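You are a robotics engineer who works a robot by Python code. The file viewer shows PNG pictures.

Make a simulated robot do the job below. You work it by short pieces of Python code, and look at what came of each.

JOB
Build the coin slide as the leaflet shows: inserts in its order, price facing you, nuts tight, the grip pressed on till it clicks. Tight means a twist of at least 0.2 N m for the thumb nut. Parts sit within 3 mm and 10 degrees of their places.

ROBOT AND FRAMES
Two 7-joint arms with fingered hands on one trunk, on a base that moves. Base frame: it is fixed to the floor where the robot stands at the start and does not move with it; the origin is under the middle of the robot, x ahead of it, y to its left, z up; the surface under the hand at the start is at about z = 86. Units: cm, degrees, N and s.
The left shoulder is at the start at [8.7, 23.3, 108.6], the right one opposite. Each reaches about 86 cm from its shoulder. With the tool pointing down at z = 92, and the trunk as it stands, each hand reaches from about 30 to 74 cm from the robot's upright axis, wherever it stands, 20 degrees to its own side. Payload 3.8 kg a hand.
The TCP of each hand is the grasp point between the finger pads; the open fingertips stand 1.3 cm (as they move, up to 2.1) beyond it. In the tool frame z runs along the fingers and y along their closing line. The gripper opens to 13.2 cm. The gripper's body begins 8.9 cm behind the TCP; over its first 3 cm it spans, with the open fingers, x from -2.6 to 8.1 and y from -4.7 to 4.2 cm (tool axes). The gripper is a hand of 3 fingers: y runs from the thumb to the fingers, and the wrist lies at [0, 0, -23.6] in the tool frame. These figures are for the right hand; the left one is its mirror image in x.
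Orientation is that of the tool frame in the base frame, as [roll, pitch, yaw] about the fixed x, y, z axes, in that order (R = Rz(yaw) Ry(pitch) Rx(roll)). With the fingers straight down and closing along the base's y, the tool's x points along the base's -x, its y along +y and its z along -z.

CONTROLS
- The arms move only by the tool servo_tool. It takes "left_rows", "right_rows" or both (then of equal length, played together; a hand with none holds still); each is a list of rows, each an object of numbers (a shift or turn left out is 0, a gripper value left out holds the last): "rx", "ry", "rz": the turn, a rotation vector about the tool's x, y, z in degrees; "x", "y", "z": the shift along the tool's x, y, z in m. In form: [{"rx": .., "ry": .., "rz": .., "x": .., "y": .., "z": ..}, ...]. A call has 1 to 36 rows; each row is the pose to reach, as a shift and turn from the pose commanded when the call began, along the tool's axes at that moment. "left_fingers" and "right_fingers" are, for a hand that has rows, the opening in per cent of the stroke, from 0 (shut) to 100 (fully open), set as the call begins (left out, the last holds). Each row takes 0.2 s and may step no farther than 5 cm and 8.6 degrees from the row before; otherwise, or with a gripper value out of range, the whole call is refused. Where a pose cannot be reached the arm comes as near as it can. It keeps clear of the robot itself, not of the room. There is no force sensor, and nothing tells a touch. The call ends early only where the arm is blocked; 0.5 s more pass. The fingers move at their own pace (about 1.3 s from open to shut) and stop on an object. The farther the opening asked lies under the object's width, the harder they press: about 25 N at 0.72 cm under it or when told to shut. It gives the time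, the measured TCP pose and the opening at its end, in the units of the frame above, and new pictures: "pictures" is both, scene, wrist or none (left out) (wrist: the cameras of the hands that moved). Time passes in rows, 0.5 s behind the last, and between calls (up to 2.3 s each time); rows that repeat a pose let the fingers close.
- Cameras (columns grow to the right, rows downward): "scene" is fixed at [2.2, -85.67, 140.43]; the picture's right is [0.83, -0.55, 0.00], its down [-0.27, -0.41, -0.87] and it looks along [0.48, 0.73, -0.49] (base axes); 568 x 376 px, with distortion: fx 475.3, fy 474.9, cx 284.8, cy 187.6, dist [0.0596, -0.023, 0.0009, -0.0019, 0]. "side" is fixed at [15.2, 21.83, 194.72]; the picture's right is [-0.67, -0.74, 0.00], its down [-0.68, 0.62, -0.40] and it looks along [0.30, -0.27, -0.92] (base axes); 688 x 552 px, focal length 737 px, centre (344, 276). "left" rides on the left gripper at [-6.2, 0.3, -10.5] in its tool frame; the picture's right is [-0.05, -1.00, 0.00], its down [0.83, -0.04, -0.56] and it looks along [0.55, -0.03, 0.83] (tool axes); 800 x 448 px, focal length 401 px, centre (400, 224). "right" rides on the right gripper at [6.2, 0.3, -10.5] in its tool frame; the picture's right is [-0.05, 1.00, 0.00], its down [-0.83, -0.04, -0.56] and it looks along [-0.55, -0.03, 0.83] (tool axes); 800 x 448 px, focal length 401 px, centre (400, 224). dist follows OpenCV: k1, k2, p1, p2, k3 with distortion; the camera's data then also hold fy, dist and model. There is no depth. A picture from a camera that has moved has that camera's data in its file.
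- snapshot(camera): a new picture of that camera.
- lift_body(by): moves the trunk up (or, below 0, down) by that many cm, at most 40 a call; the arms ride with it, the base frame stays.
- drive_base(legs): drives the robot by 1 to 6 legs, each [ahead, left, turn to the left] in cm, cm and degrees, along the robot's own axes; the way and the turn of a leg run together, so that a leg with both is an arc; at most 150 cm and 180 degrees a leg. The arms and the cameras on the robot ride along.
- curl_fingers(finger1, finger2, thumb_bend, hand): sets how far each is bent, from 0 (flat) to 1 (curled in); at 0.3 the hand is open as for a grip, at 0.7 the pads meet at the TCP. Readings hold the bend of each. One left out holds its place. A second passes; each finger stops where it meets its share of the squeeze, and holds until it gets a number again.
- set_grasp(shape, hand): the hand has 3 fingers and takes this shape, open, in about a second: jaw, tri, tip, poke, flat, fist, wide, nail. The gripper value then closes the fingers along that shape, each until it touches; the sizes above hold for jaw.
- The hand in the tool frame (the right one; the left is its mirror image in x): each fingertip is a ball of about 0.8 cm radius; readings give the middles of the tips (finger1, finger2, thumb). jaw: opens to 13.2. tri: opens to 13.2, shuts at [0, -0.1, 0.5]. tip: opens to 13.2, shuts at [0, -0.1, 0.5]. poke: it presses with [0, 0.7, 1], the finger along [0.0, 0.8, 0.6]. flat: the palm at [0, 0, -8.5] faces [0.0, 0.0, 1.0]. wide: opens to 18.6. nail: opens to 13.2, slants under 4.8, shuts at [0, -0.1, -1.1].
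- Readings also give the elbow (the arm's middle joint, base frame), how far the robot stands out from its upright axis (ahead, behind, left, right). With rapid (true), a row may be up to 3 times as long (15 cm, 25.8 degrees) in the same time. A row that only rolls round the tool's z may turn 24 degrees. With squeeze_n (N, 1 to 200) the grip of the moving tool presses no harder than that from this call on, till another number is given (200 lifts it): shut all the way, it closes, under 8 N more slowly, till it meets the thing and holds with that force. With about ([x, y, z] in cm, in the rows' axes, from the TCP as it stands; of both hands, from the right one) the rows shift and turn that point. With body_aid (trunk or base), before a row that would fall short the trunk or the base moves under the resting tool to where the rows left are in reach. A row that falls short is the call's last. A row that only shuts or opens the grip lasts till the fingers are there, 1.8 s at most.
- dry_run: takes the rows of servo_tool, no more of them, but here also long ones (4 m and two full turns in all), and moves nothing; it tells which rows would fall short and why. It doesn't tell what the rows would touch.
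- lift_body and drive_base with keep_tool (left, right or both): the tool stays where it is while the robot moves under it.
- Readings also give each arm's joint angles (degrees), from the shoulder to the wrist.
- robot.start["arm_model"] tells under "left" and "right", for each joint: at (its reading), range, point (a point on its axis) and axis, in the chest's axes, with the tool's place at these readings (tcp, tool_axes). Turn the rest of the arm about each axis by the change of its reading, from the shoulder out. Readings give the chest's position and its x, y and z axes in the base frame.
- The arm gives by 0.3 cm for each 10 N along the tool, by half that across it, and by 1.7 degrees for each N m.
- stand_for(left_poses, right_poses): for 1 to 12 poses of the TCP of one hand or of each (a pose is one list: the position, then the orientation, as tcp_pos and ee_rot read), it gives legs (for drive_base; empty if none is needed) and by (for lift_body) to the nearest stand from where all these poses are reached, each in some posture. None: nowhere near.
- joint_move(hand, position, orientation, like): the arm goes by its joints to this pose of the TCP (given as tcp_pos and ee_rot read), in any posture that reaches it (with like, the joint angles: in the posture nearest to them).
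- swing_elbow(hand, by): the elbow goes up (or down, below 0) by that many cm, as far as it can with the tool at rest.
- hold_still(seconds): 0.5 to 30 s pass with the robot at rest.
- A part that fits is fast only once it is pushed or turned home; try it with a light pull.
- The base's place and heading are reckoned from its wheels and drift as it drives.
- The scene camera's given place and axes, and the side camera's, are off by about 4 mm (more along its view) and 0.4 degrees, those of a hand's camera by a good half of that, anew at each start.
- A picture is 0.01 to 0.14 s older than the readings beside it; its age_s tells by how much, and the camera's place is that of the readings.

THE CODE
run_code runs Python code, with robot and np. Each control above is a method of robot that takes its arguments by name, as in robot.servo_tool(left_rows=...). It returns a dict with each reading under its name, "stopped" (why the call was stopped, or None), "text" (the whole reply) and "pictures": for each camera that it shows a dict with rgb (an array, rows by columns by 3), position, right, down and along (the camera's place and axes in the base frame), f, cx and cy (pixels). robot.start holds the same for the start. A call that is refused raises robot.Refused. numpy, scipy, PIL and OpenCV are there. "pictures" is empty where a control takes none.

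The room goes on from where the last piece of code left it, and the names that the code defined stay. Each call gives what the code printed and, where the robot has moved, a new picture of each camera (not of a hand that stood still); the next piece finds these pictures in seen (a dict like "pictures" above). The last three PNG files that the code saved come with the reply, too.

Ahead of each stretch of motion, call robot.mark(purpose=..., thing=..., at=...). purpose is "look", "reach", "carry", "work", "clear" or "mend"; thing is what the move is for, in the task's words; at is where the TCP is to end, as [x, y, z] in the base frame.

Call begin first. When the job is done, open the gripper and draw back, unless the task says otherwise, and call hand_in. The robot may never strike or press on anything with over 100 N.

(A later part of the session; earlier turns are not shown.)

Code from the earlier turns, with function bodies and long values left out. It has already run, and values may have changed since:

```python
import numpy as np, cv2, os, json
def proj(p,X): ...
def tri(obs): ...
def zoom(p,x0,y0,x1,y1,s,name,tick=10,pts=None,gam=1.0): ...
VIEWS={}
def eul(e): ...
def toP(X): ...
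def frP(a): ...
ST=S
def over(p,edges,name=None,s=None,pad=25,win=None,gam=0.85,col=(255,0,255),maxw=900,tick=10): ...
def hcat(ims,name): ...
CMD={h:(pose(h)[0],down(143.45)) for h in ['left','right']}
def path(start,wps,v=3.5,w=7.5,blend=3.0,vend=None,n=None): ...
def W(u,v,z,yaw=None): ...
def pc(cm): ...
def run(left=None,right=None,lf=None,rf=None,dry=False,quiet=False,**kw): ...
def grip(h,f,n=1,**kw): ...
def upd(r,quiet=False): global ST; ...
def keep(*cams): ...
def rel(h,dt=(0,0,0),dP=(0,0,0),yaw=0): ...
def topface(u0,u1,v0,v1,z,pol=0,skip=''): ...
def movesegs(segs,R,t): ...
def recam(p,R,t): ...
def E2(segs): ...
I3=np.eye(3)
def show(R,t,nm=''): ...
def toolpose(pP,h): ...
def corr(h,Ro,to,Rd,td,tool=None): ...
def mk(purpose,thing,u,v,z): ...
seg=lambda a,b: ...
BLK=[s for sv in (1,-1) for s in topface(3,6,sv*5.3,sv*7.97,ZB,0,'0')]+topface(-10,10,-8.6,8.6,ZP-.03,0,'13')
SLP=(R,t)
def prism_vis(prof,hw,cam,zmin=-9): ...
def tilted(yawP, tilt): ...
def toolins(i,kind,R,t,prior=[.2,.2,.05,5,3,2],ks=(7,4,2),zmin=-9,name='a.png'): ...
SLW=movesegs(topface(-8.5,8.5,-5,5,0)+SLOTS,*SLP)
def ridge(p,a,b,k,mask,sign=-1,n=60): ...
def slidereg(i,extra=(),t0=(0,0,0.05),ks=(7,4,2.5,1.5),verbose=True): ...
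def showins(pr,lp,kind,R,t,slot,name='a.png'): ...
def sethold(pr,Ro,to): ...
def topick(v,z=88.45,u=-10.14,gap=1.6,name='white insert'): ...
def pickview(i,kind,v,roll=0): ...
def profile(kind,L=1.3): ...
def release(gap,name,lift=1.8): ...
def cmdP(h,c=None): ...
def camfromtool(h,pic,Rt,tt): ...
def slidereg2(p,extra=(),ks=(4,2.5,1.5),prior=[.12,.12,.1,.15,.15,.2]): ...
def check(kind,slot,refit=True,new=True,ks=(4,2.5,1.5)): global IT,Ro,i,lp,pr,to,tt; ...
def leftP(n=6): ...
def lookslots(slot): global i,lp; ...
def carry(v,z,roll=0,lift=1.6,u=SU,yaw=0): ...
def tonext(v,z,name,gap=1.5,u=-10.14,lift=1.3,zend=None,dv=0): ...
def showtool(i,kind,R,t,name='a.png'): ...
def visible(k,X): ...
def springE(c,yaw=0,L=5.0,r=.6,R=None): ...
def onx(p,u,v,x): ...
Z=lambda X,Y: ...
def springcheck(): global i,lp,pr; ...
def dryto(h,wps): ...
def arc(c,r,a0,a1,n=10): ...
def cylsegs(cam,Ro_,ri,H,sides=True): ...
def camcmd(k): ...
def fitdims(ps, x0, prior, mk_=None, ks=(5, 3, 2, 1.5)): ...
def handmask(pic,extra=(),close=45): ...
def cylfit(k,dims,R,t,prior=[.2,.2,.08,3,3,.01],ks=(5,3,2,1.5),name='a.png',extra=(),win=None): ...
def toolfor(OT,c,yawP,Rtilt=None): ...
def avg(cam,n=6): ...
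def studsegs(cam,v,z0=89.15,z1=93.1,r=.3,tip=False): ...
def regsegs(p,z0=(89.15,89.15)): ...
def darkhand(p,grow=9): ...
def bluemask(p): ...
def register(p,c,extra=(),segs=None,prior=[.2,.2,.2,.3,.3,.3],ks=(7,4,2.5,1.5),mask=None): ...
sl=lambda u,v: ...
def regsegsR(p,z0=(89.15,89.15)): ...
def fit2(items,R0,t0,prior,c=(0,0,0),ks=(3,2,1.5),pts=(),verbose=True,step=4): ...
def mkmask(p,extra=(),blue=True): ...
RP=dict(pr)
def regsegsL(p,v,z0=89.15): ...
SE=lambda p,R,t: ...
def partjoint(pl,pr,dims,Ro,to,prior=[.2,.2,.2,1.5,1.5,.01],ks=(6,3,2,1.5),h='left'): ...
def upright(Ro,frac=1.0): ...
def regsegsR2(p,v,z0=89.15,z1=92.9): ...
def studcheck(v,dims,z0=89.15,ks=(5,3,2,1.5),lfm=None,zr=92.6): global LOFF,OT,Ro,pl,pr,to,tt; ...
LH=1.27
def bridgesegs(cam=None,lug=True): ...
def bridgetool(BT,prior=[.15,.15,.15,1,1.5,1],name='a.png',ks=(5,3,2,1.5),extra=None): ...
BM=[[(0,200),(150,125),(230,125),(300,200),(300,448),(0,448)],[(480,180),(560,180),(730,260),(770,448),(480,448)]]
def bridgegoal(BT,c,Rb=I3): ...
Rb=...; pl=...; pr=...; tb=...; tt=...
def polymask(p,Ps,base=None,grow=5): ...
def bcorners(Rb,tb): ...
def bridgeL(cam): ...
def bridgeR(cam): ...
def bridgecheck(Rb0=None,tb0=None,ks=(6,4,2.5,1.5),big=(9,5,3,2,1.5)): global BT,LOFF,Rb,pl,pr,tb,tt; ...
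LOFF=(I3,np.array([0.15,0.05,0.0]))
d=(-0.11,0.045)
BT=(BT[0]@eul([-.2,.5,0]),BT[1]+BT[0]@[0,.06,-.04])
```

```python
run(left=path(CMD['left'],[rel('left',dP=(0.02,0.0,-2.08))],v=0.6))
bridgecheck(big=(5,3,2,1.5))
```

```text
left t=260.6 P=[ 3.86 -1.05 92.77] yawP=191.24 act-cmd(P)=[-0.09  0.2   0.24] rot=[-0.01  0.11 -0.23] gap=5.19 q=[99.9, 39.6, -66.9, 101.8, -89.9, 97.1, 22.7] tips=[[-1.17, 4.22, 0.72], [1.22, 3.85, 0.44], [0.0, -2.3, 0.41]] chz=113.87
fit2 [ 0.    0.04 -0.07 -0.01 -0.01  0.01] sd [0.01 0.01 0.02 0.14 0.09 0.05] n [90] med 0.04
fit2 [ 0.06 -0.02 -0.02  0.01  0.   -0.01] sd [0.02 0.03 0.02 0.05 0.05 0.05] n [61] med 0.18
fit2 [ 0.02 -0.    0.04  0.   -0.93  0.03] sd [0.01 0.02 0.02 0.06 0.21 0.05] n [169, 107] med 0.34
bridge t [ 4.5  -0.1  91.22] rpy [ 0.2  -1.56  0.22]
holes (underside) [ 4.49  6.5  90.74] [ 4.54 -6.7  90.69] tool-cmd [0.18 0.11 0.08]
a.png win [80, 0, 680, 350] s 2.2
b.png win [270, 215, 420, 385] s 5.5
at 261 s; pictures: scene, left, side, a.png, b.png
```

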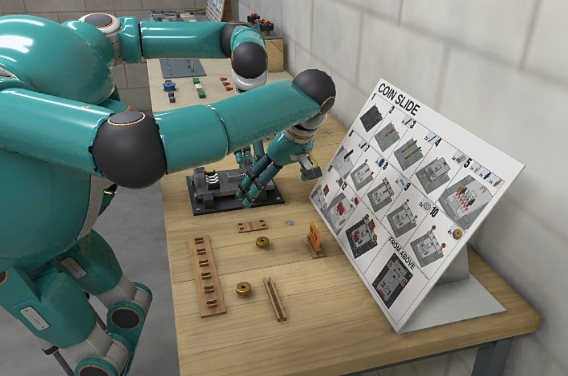

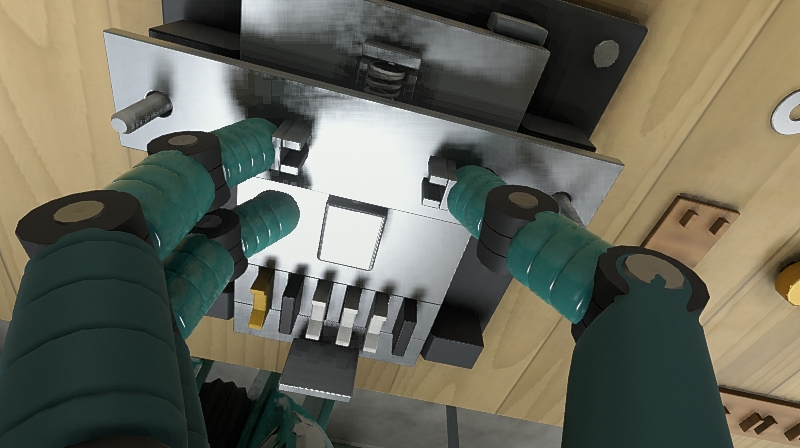

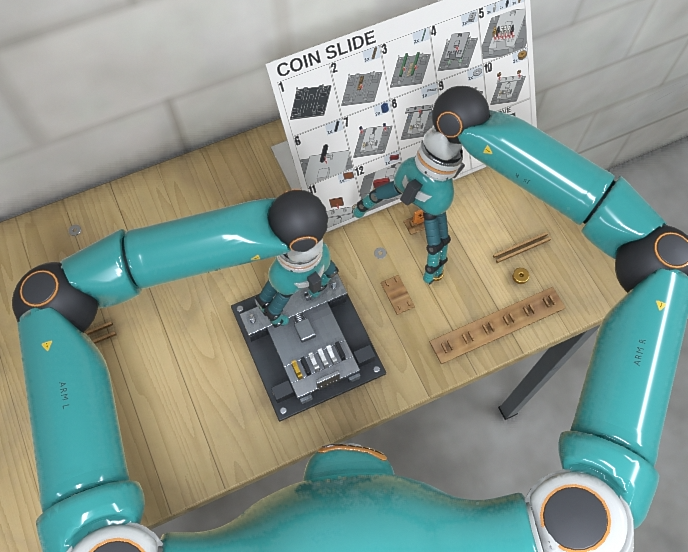

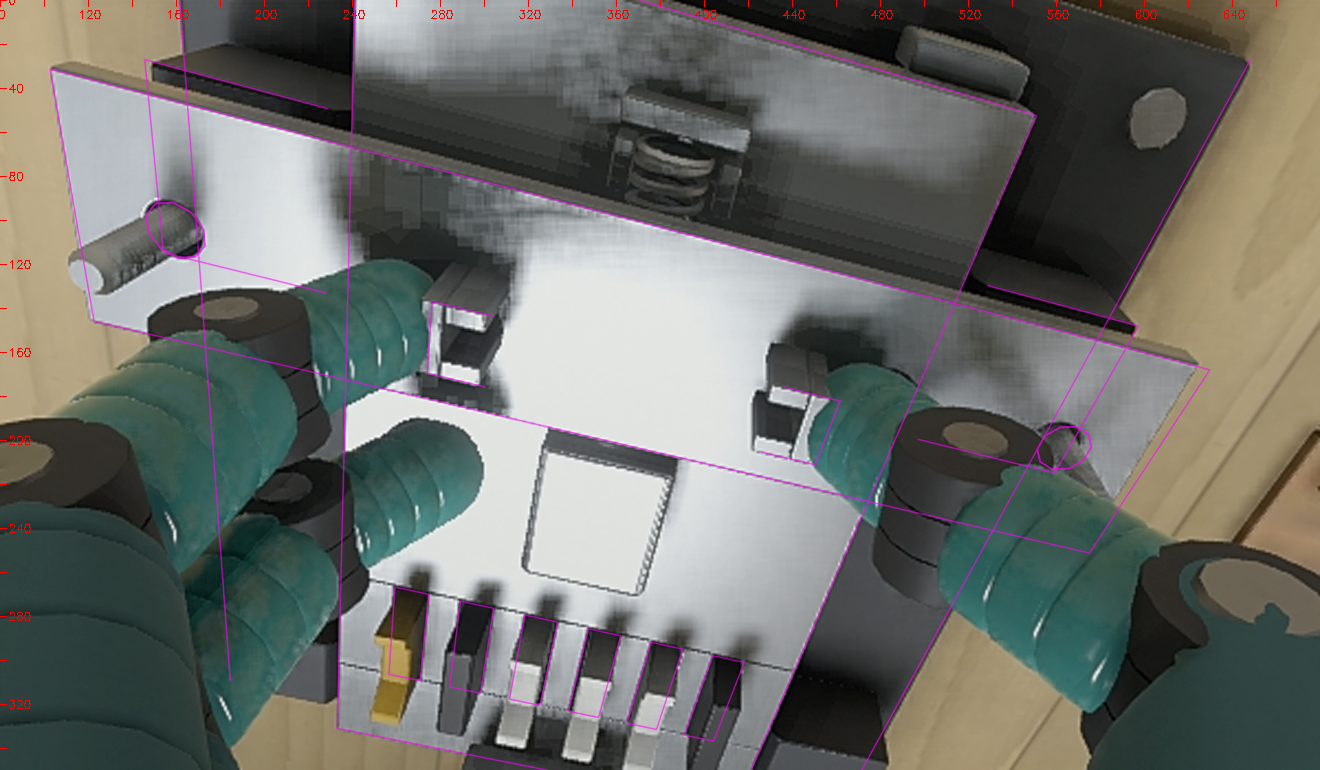

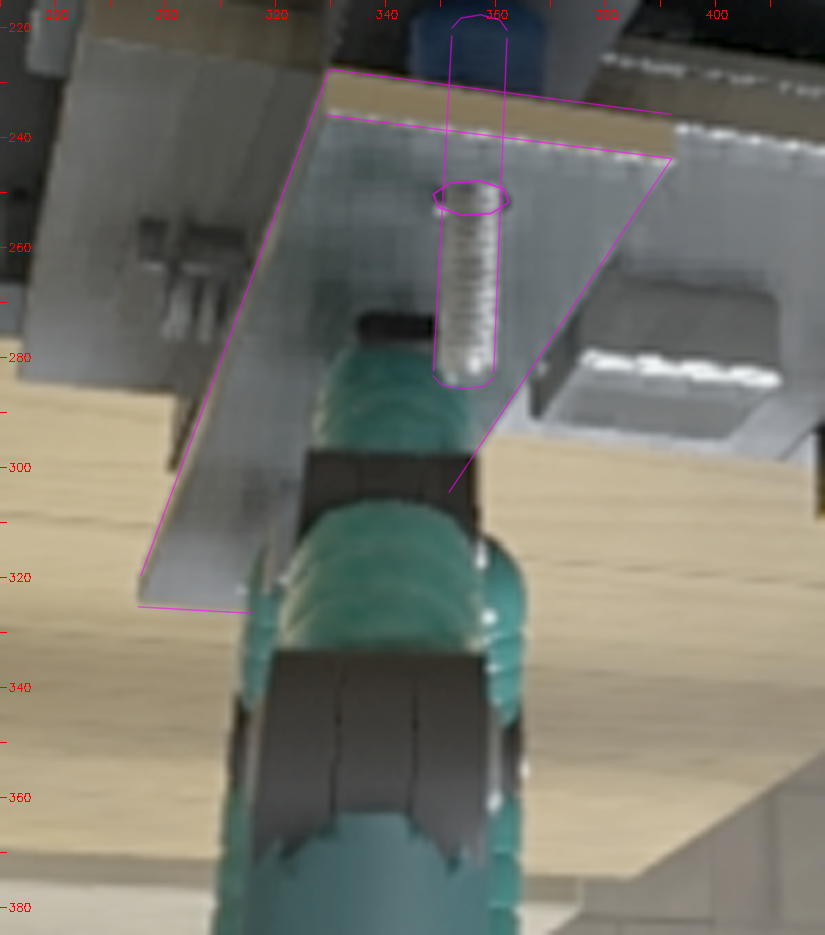

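```python
run(left=[rel('left',dP=(0,0,-0.1))],pictures='none')
p=toP(CMD['left'][0]); mk('clear','bridge',p[0]+3,p[1]+4,97)
r=upd(robot.curl_fingers(finger1=0.455,thumb_bend=0.565,hand='left')); print(ST['left_fingertips'])
run(left=path(CMD['left'],[(frP([p[0],p[1],96.3]),None),W(10,6,97.5,225),W(18,15,96,265)],v=3.0,blend=1.5))
j=keep('left'); pr=dict(RP); pr['rgb']=avg('right',3)['rgb']
over(pr,movesegs(bridgeR(0),I3,np.array([4.5,0,91.05])),'b.png',win=[270,195,420,365],s=5.5,gam=.7)
```

```text
left t=261.3 gap=5.36 q=[99.8, 39.8, -66.9, 102.3, -89.9, 97.2, 22.9] tips=[[-1.17, 3.87, 0.78], [1.22, 3.85, 0.44], [-0.01, -2.98, 0.36]] chz=113.9
[[-1.14, 4.89, 0.64], [1.22, 3.85, 0.44], [-0.04, -3.54, 0.42]]
left t=265.2 P=[18.14 15.12 95.96] yawP=265.28 act-cmd(P)=[ 0.14  0.12 -0.04] rot=[-0.01  0.25 -0.28] gap=6.77 q=[93.7, 65.5, -61.0, 95.9, -86.8, 96.3, 65.1] tips=[[-1.2, 4.87, 0.51], [1.22, 3.85, 0.44], [-0.11, -3.27, 0.35]] chz=113.76
kept ['118left']
b.png win [270, 195, 420, 365] s 5.5
at 265 s; pictures: scene, left, side, b.png
```

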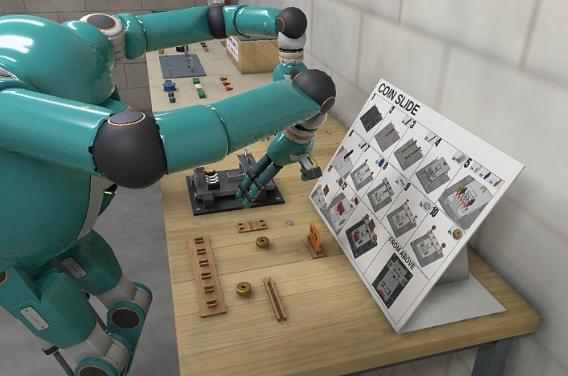

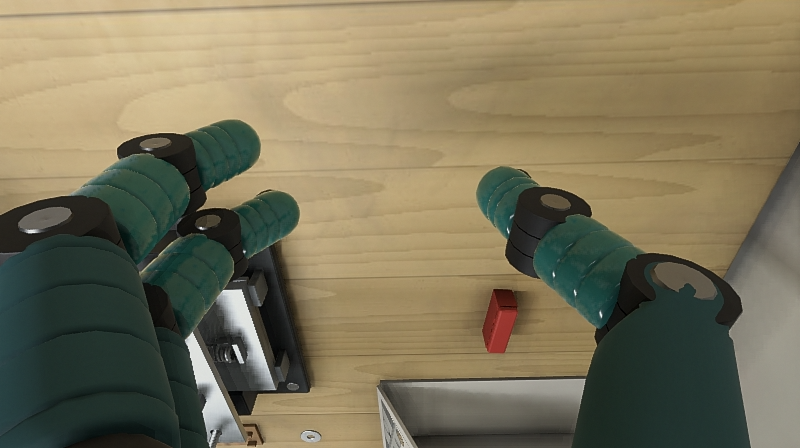

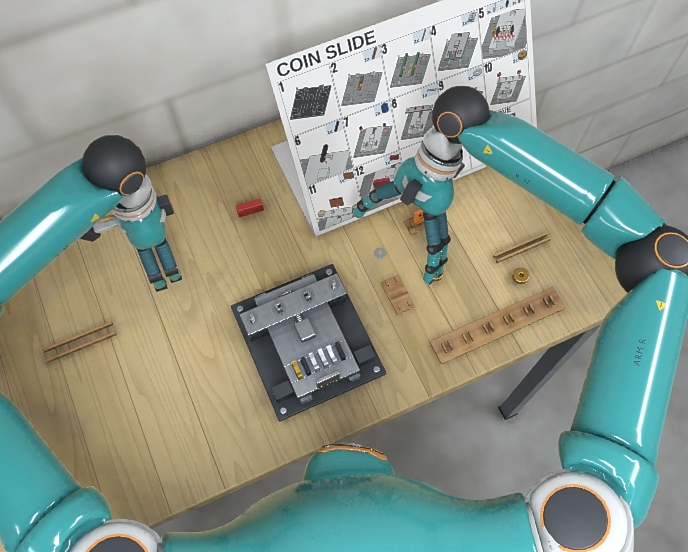

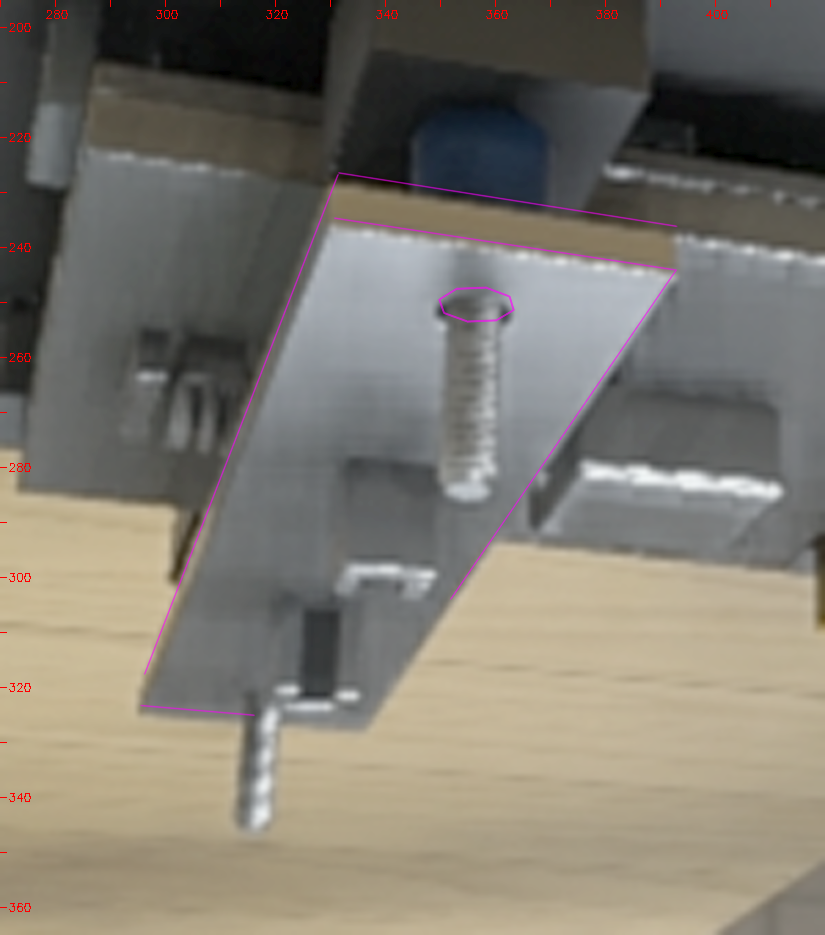

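```python
ps=[camcmd('108left'),camcmd('109left'),camcmd('110left')]
c0=tri([(ps[0],576,123),(ps[1],615.5,155.5),(ps[2],600,140)]); print(c0)
x=fitdims(ps,np.array([c0[0][0],c0[0][1],c0[0][2]-.16,1.0,.38,.16]),[.3,.3,.3,.1,.1,.03],ks=(4,3,2,1.5))
hcat([over(p,movesegs(cylsegs(p['position']-x[:3],x[3],x[4],x[5]),I3,x[:3]),s=5,pad=12,gam=.8) for p in ps],'b.png')
mk('reach','washer',33.1,27.2,85.6)
upd(robot.set_grasp(shape='nail',hand='left'))
xs=path(CMD['left'],[W(27,23,94.5,300),W(33.05,27.25,90.5,315),W(33.05,27.25,87.6,315)],v=2.6,blend=2)
run(left=xs,lf=pc(2.7),squeeze_n=5)
j=keep('left'); zoom(VIEWS[j]['pic'],300,130,500,300,5,'a.png',gam=.8)
```

```text
(array([32.69, 27.49, 86.6 ]), [array([ 0.5, -0.5]), array([0.2, 0. ]), array([-0.8,  0.5])])
dims [32.746, 27.417, 86.494, 0.947, 0.346, 0.009]
left t=268.8 P=[33.28 27.25 87.61] yawP=314.94 act-cmd(P)=[ 0.23 -0.    0.01] rot=[-0.13 -0.17  0.06] gap=2.69 q=[89.1, 58.7, -64.2, 50.9, -92.9, 88.3, 74.5] tips=[[-1.21, 2.09, -1.09], [1.14, 2.09, -1.09], [-0.03, -2.27, -1.26]] chz=113.76
kept ['119left']
at 269 s; pictures: scene, left, side, b.png, a.png
```

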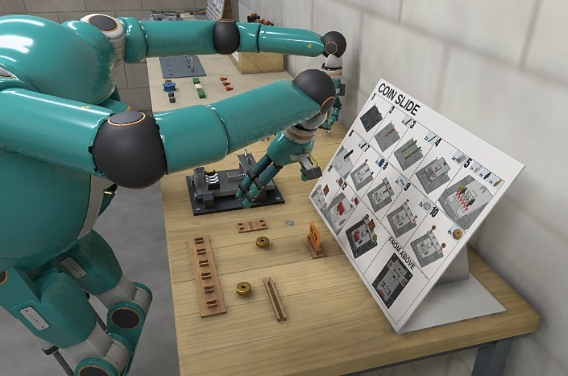

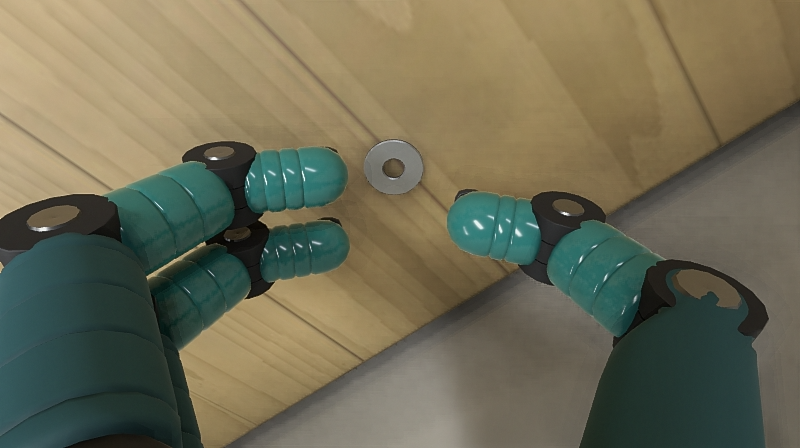

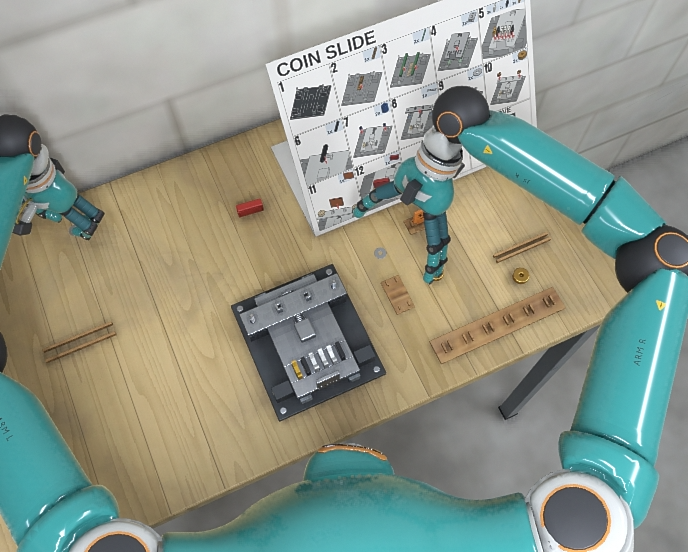

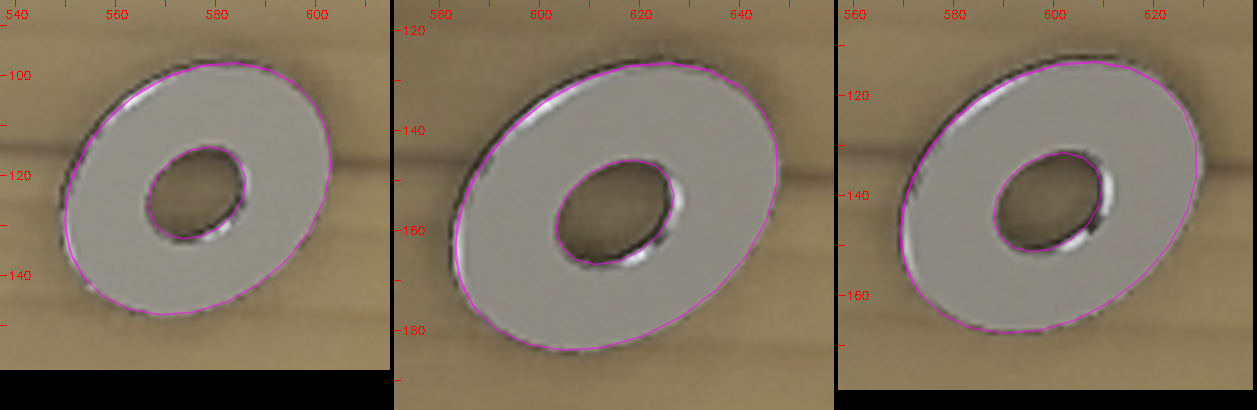

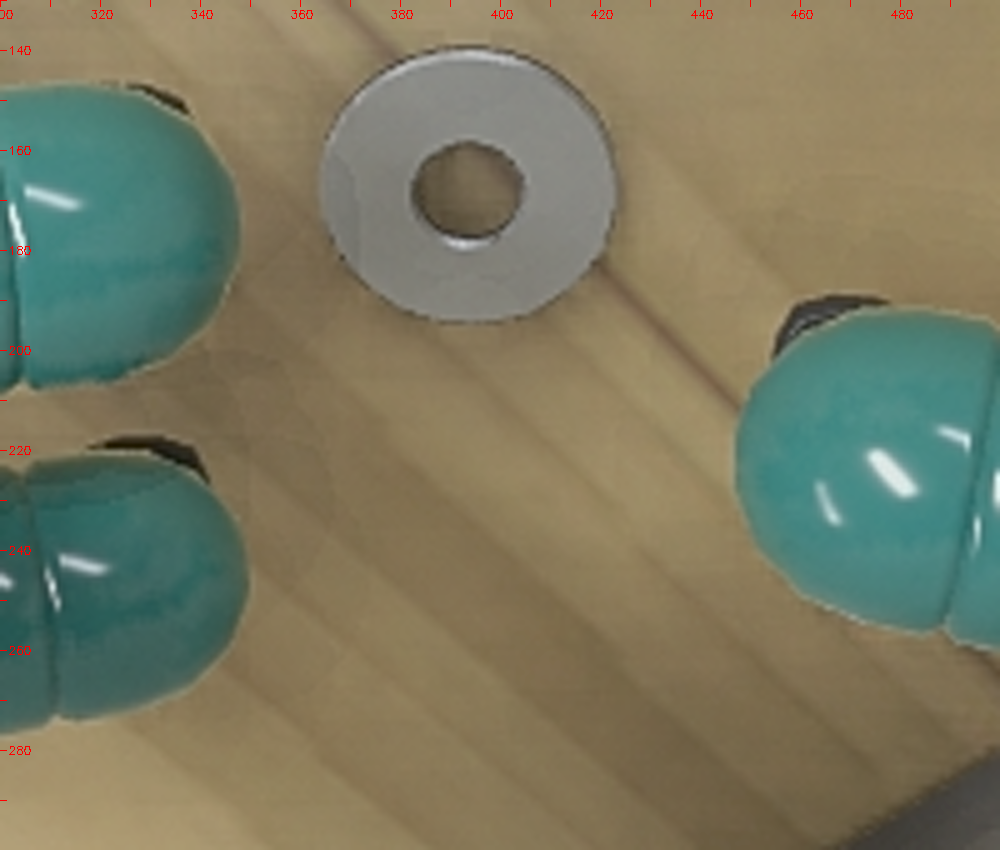

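```python
WD=(1.0,.37,.12)
WT=cylfit(j,WD,eul([180,0,0]),np.array([0,0.18,1.65]),prior=[.2,.2,.1,.1,.1,.01],name='b.png')
t=WT[1]; dz=87.6-85.5
run(left=path(CMD['left'],[(rel('left',dt=(t[0],t[1]-0.15,1.0))[0],None),rel('left',dt=(t[0],t[1]-0.15,dz))],v=0.7,blend=.4))
j=keep('left'); WT=cylfit(j,WD,eul([180,0,0]),np.array([0,0.15,-0.3]),prior=[.2,.2,.1,.1,.1,.01],name='a.png',win=[320,150,480,290])
```

```text
fit [ 0.04  0.   -0.42  0.   -0.   -0.  ] sd [0.03 0.01 0.06 0.1  0.1  0.01] n 48 med 0.40 
fit [-0.06 -0.    0.13  0.   -0.01 -0.  ] sd [0.04 0.01 0.07 0.1  0.1  0.01] n 49 med 0.24 
in tool t [-0.03  0.18  1.95] rpy [-180.      0.01    0.  ]
b.png win [341, 116, 445, 216] s 6
left t=270.3 P=[33.22 27.28 85.67] yawP=315.04 act-cmd(P)=[0.21 0.04 0.17] rot=[-0.1  -0.01 -0.04] gap=2.73 q=[87.2, 58.2, -64.4, 51.0, -93.2, 86.2, 74.5] tips=[[-1.21, 2.09, -1.09], [1.21, 2.16, -1.1], [-0.03, -2.27, -1.26]] chz=113.76
kept ['120left']
fit [ 0.22 -0.02 -0.21 -0.   -0.02  0.  ] sd [0.03 0.01 0.05 0.1  0.1  0.01] n 50 med 0.44 
fit [-0.02 -0.    0.03  0.   -0.02  0.  ] sd [0.04 0.01 0.06 0.1  0.1  0.01] n 48 med 0.38 
in tool t [ 0.19  0.17 -0.12] rpy [-180.      0.03   -0.  ]
a.png win [320, 150, 480, 290] s 6
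at 270 s; pictures: scene, left, side, b.png, a.png
```

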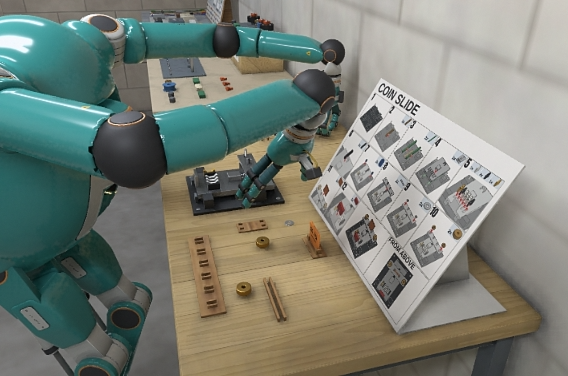

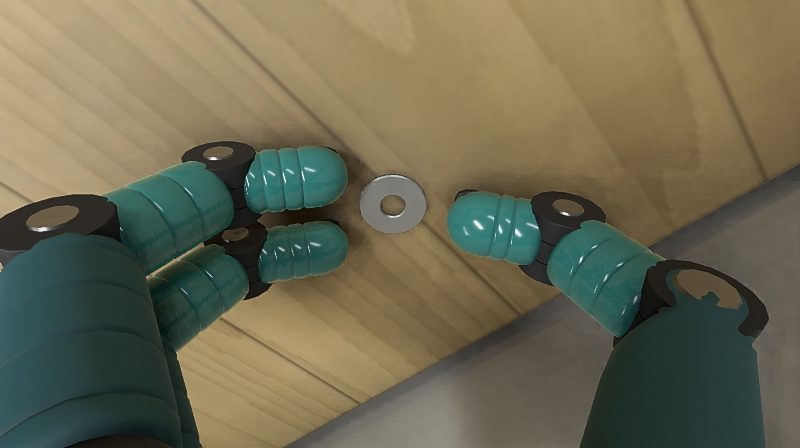

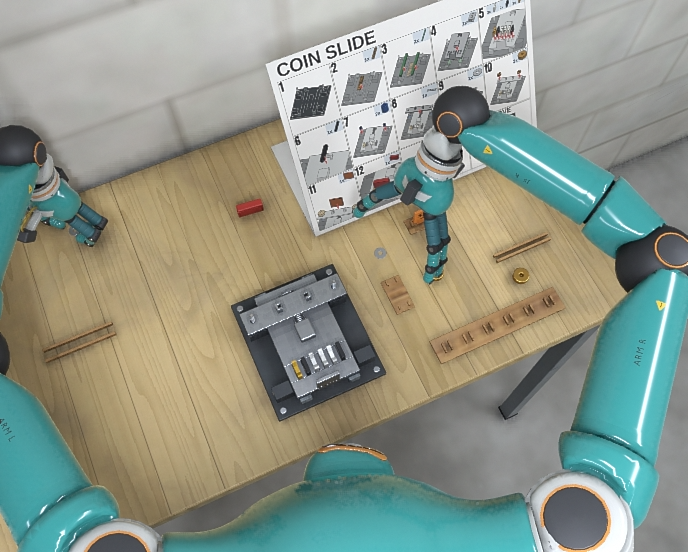

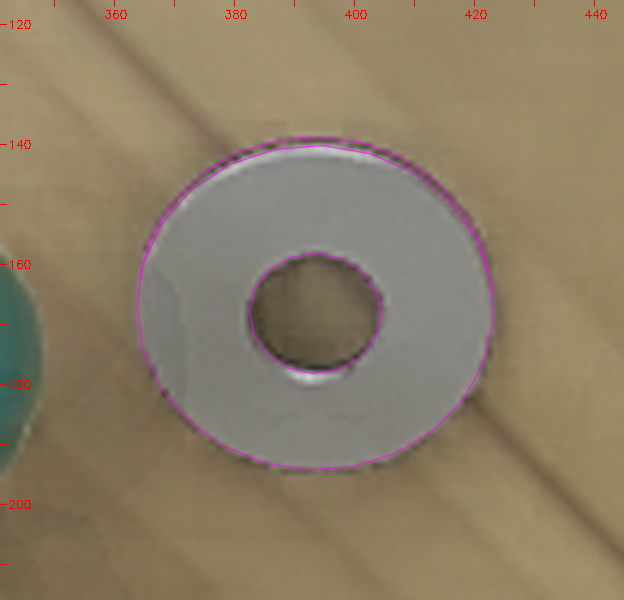

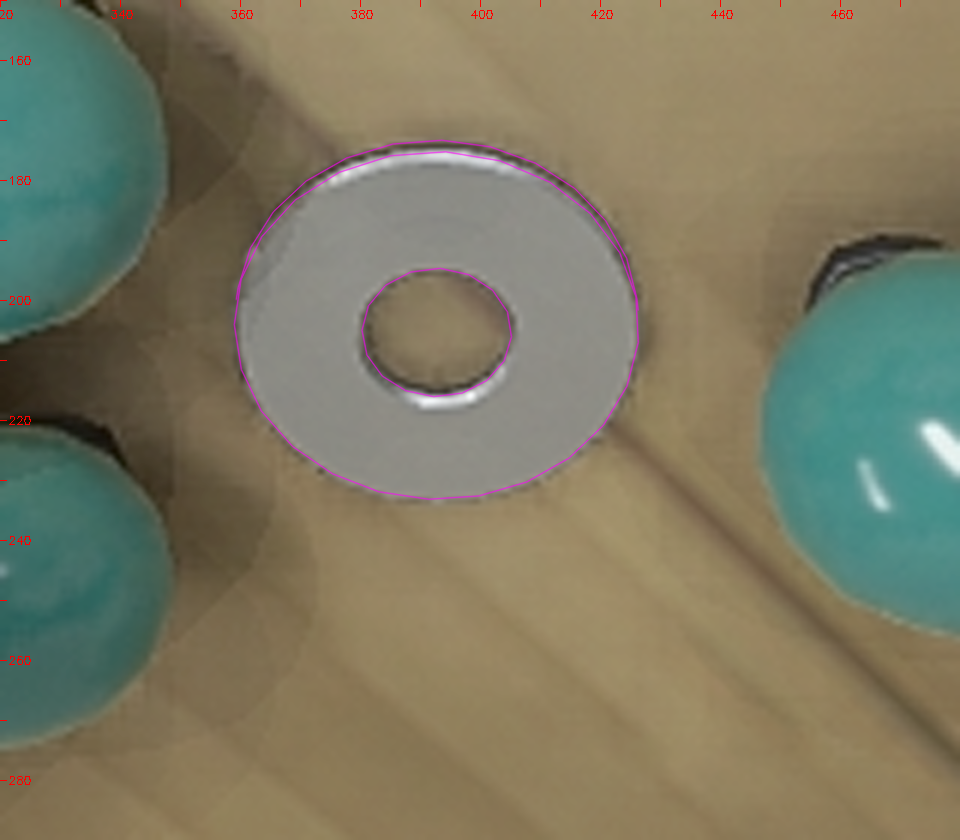

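```python
run(left=[rel('left',dt=(0.1,0,0.02)),rel('left',dt=(0.1,0,0.17))])
grip('left',0,n=1,squeeze_n=5,pictures='none')
j=keep('left'); a=zoom(VIEWS[j]['pic'],320,140,480,280,4.2,None,gam=.8)
mk('carry','washer',4.5,6.6,91.2)
run(left=[rel('left',dP=(0,0,0.6)),rel('left',dP=(0,0,1.4)),rel('left',dP=(0,0,2.0))])
j=keep('left'); hcat([a,zoom(VIEWS[j]['pic'],320,140,480,280,4.2,None,gam=.8)],'a.png')
```

```text
left t=271.0 P=[33.19 27.25 85.62] yawP=315.04 act-cmd(P)=[0.11 0.08 0.29] rot=[-0.09 -0.12 -0.04] gap=2.73 q=[87.3, 57.8, -64.4, 50.3, -93.2, 86.2, 74.3] tips=[[-1.21, 2.09, -1.09], [1.21, 2.16, -1.1], [-0.06, -2.26, -1.19]] chz=113.77
left t=271.7 gap=1.67 q=[87.3, 57.8, -64.4, 50.5, -93.2, 86.1, 74.3] tips=[[-1.22, 1.33, -1.16], [1.17, 1.4, -1.08], [-0.08, -1.65, -1.17]] chz=113.76
kept ['121left']
left t=272.8 P=[33.17 27.24 87.43] yawP=315.02 act-cmd(P)=[0.09 0.06 0.1 ] rot=[-0.01 -0.17 -0.02] gap=0.21 q=[88.8, 58.8, -64.1, 51.5, -92.9, 88.0, 74.8] tips=[[-1.23, 0.87, -1.16], [1.17, 0.4, -1.16], [0.05, -1.14, -1.18]] chz=113.76
kept ['122left']
at 273 s; pictures: scene, left, side, a.png
```

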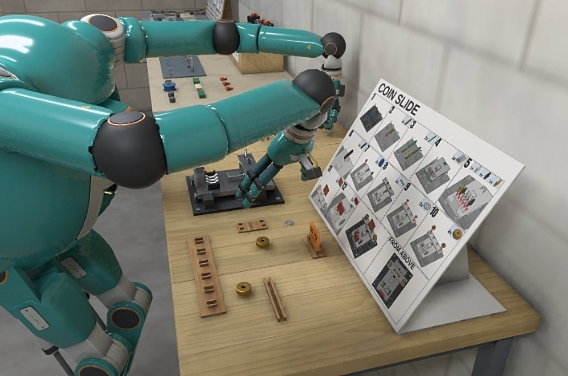

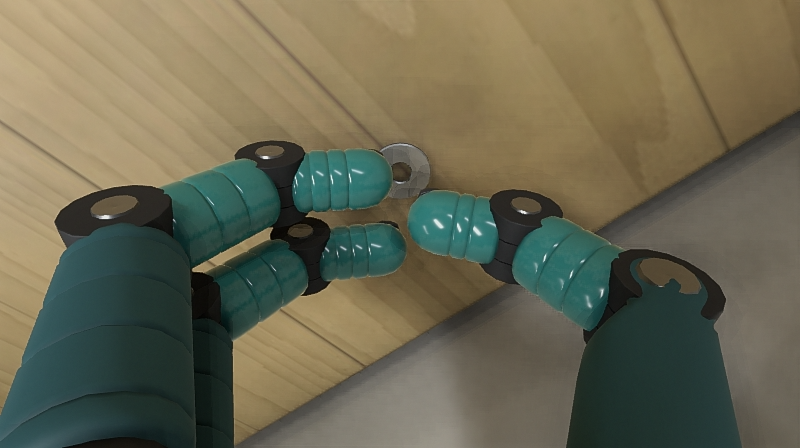

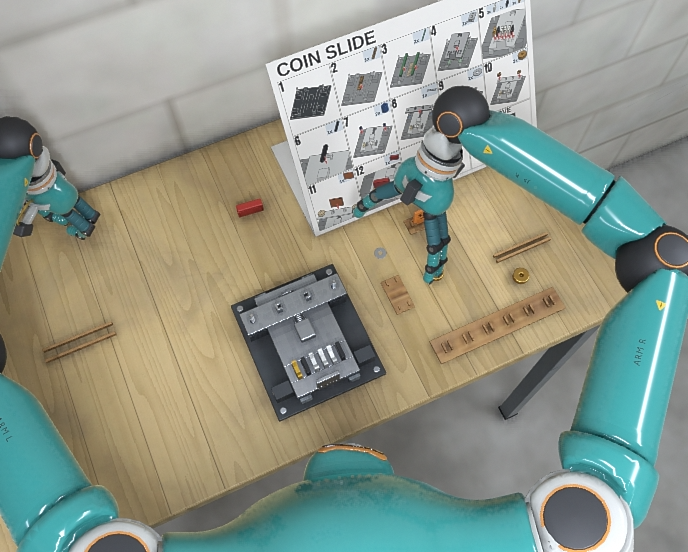

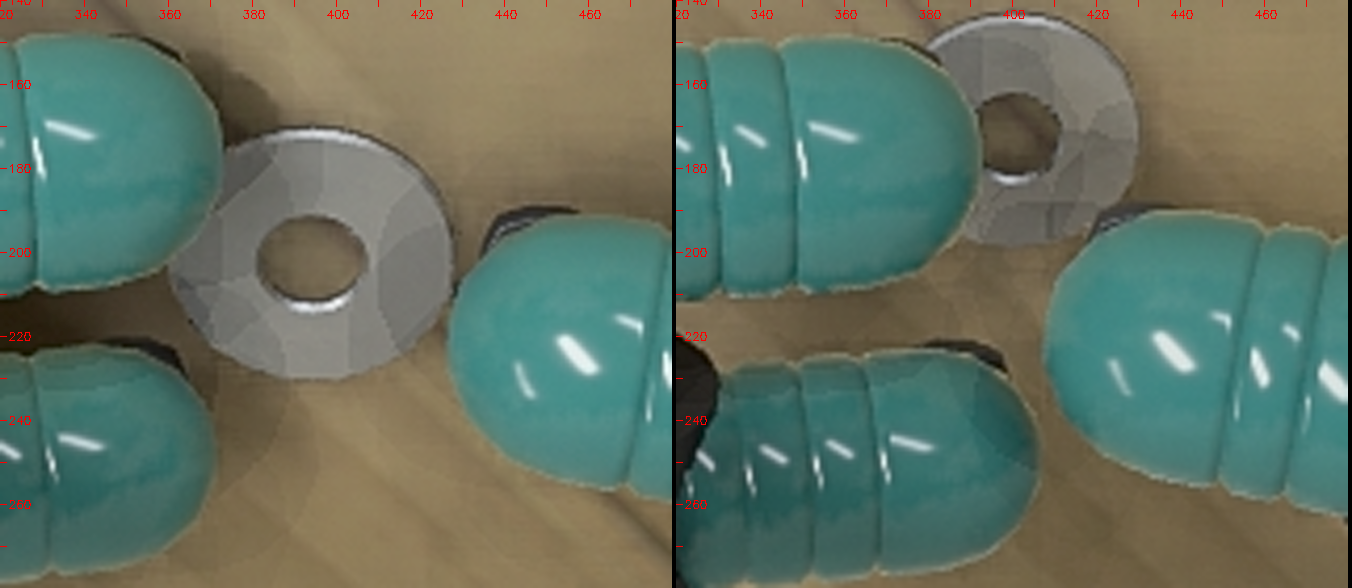

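```python
mk('mend','washer',33.1,27.2,85.45)
WT=cylfit(j,WD,eul([180,0,0]),np.array([0.05,-0.05,1.75]),prior=[.2,.2,.03,.1,.1,.01],name=None)
t=WT[1]; print(t)
q=rel('left',dt=(0.0,t[1]-0.15,0)); 
run(left=[q,q]+path(q,[rel('left',dt=(0.0,t[1]-0.15,1.9))],v=0.6),lf=pc(2.5))
j=keep('left'); WT=cylfit(j,WD,eul([180,0,0]),np.array([0.1,0.15,-0.2]),prior=[.2,.2,.1,.1,.1,.01],name='b.png',win=[320,150,480,290])
grip('left',0,n=9,squeeze_n=6,pictures='none')
j=keep('left'); zoom(VIEWS[j]['pic'],320,140,480,280,6,'a.png',gam=.8)
```

```text
fit [-0.03  0.01 -0.    0.   -0.01 -0.  ] sd [0.01 0.01 0.03 0.1  0.1  0.01] n 40 med 0.58 
fit [-0.01 -0.01  0.    0.   -0.01  0.  ] sd [0.02 0.01 0.03 0.1  0.1  0.01] n 37 med 0.46 
in tool t [ 0.01 -0.05  1.75] rpy [-179.99    0.02    0.  ]
[ 0.01 -0.05  1.75]
left t=274.9 P=[33.3  27.28 85.5 ] yawP=314.97 act-cmd(P)=[ 0.08 -0.03  0.07] rot=[-0.11 -0.06  0.03] gap=2.4 q=[87.4, 57.8, -64.4, 50.2, -93.2, 86.2, 74.1] tips=[[-1.24, 2.0, -1.15], [1.17, 2.01, -1.1], [0.05, -2.22, -1.26]] chz=113.76
kept ['123left']
fit [-0.03  0.05 -0.15  0.01  0.   -0.  ] sd [0.02 0.   0.04 0.1  0.1  0.01] n 48 med 0.41 
fit [-0.08  0.01  0.11  0.   -0.02 -0.  ] sd [0.03 0.01 0.05 0.1  0.1  0.01] n 46 med 0.28 
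in tool t [-0.01  0.09 -0.17] rpy [-179.99    0.01    0.  ]
b.png win [320, 150, 480, 290] s 6
left t=276.9 gap=0.91 q=[87.4, 57.8, -64.4, 50.2, -93.2, 86.2, 74.1] tips=[[-1.18, 1.27, -1.16], [1.24, 1.03, -1.12], [-0.01, -1.54, -1.3]] chz=113.76
kept ['124left']
at 277 s; pictures: scene, left, side, b.png, a.png
```

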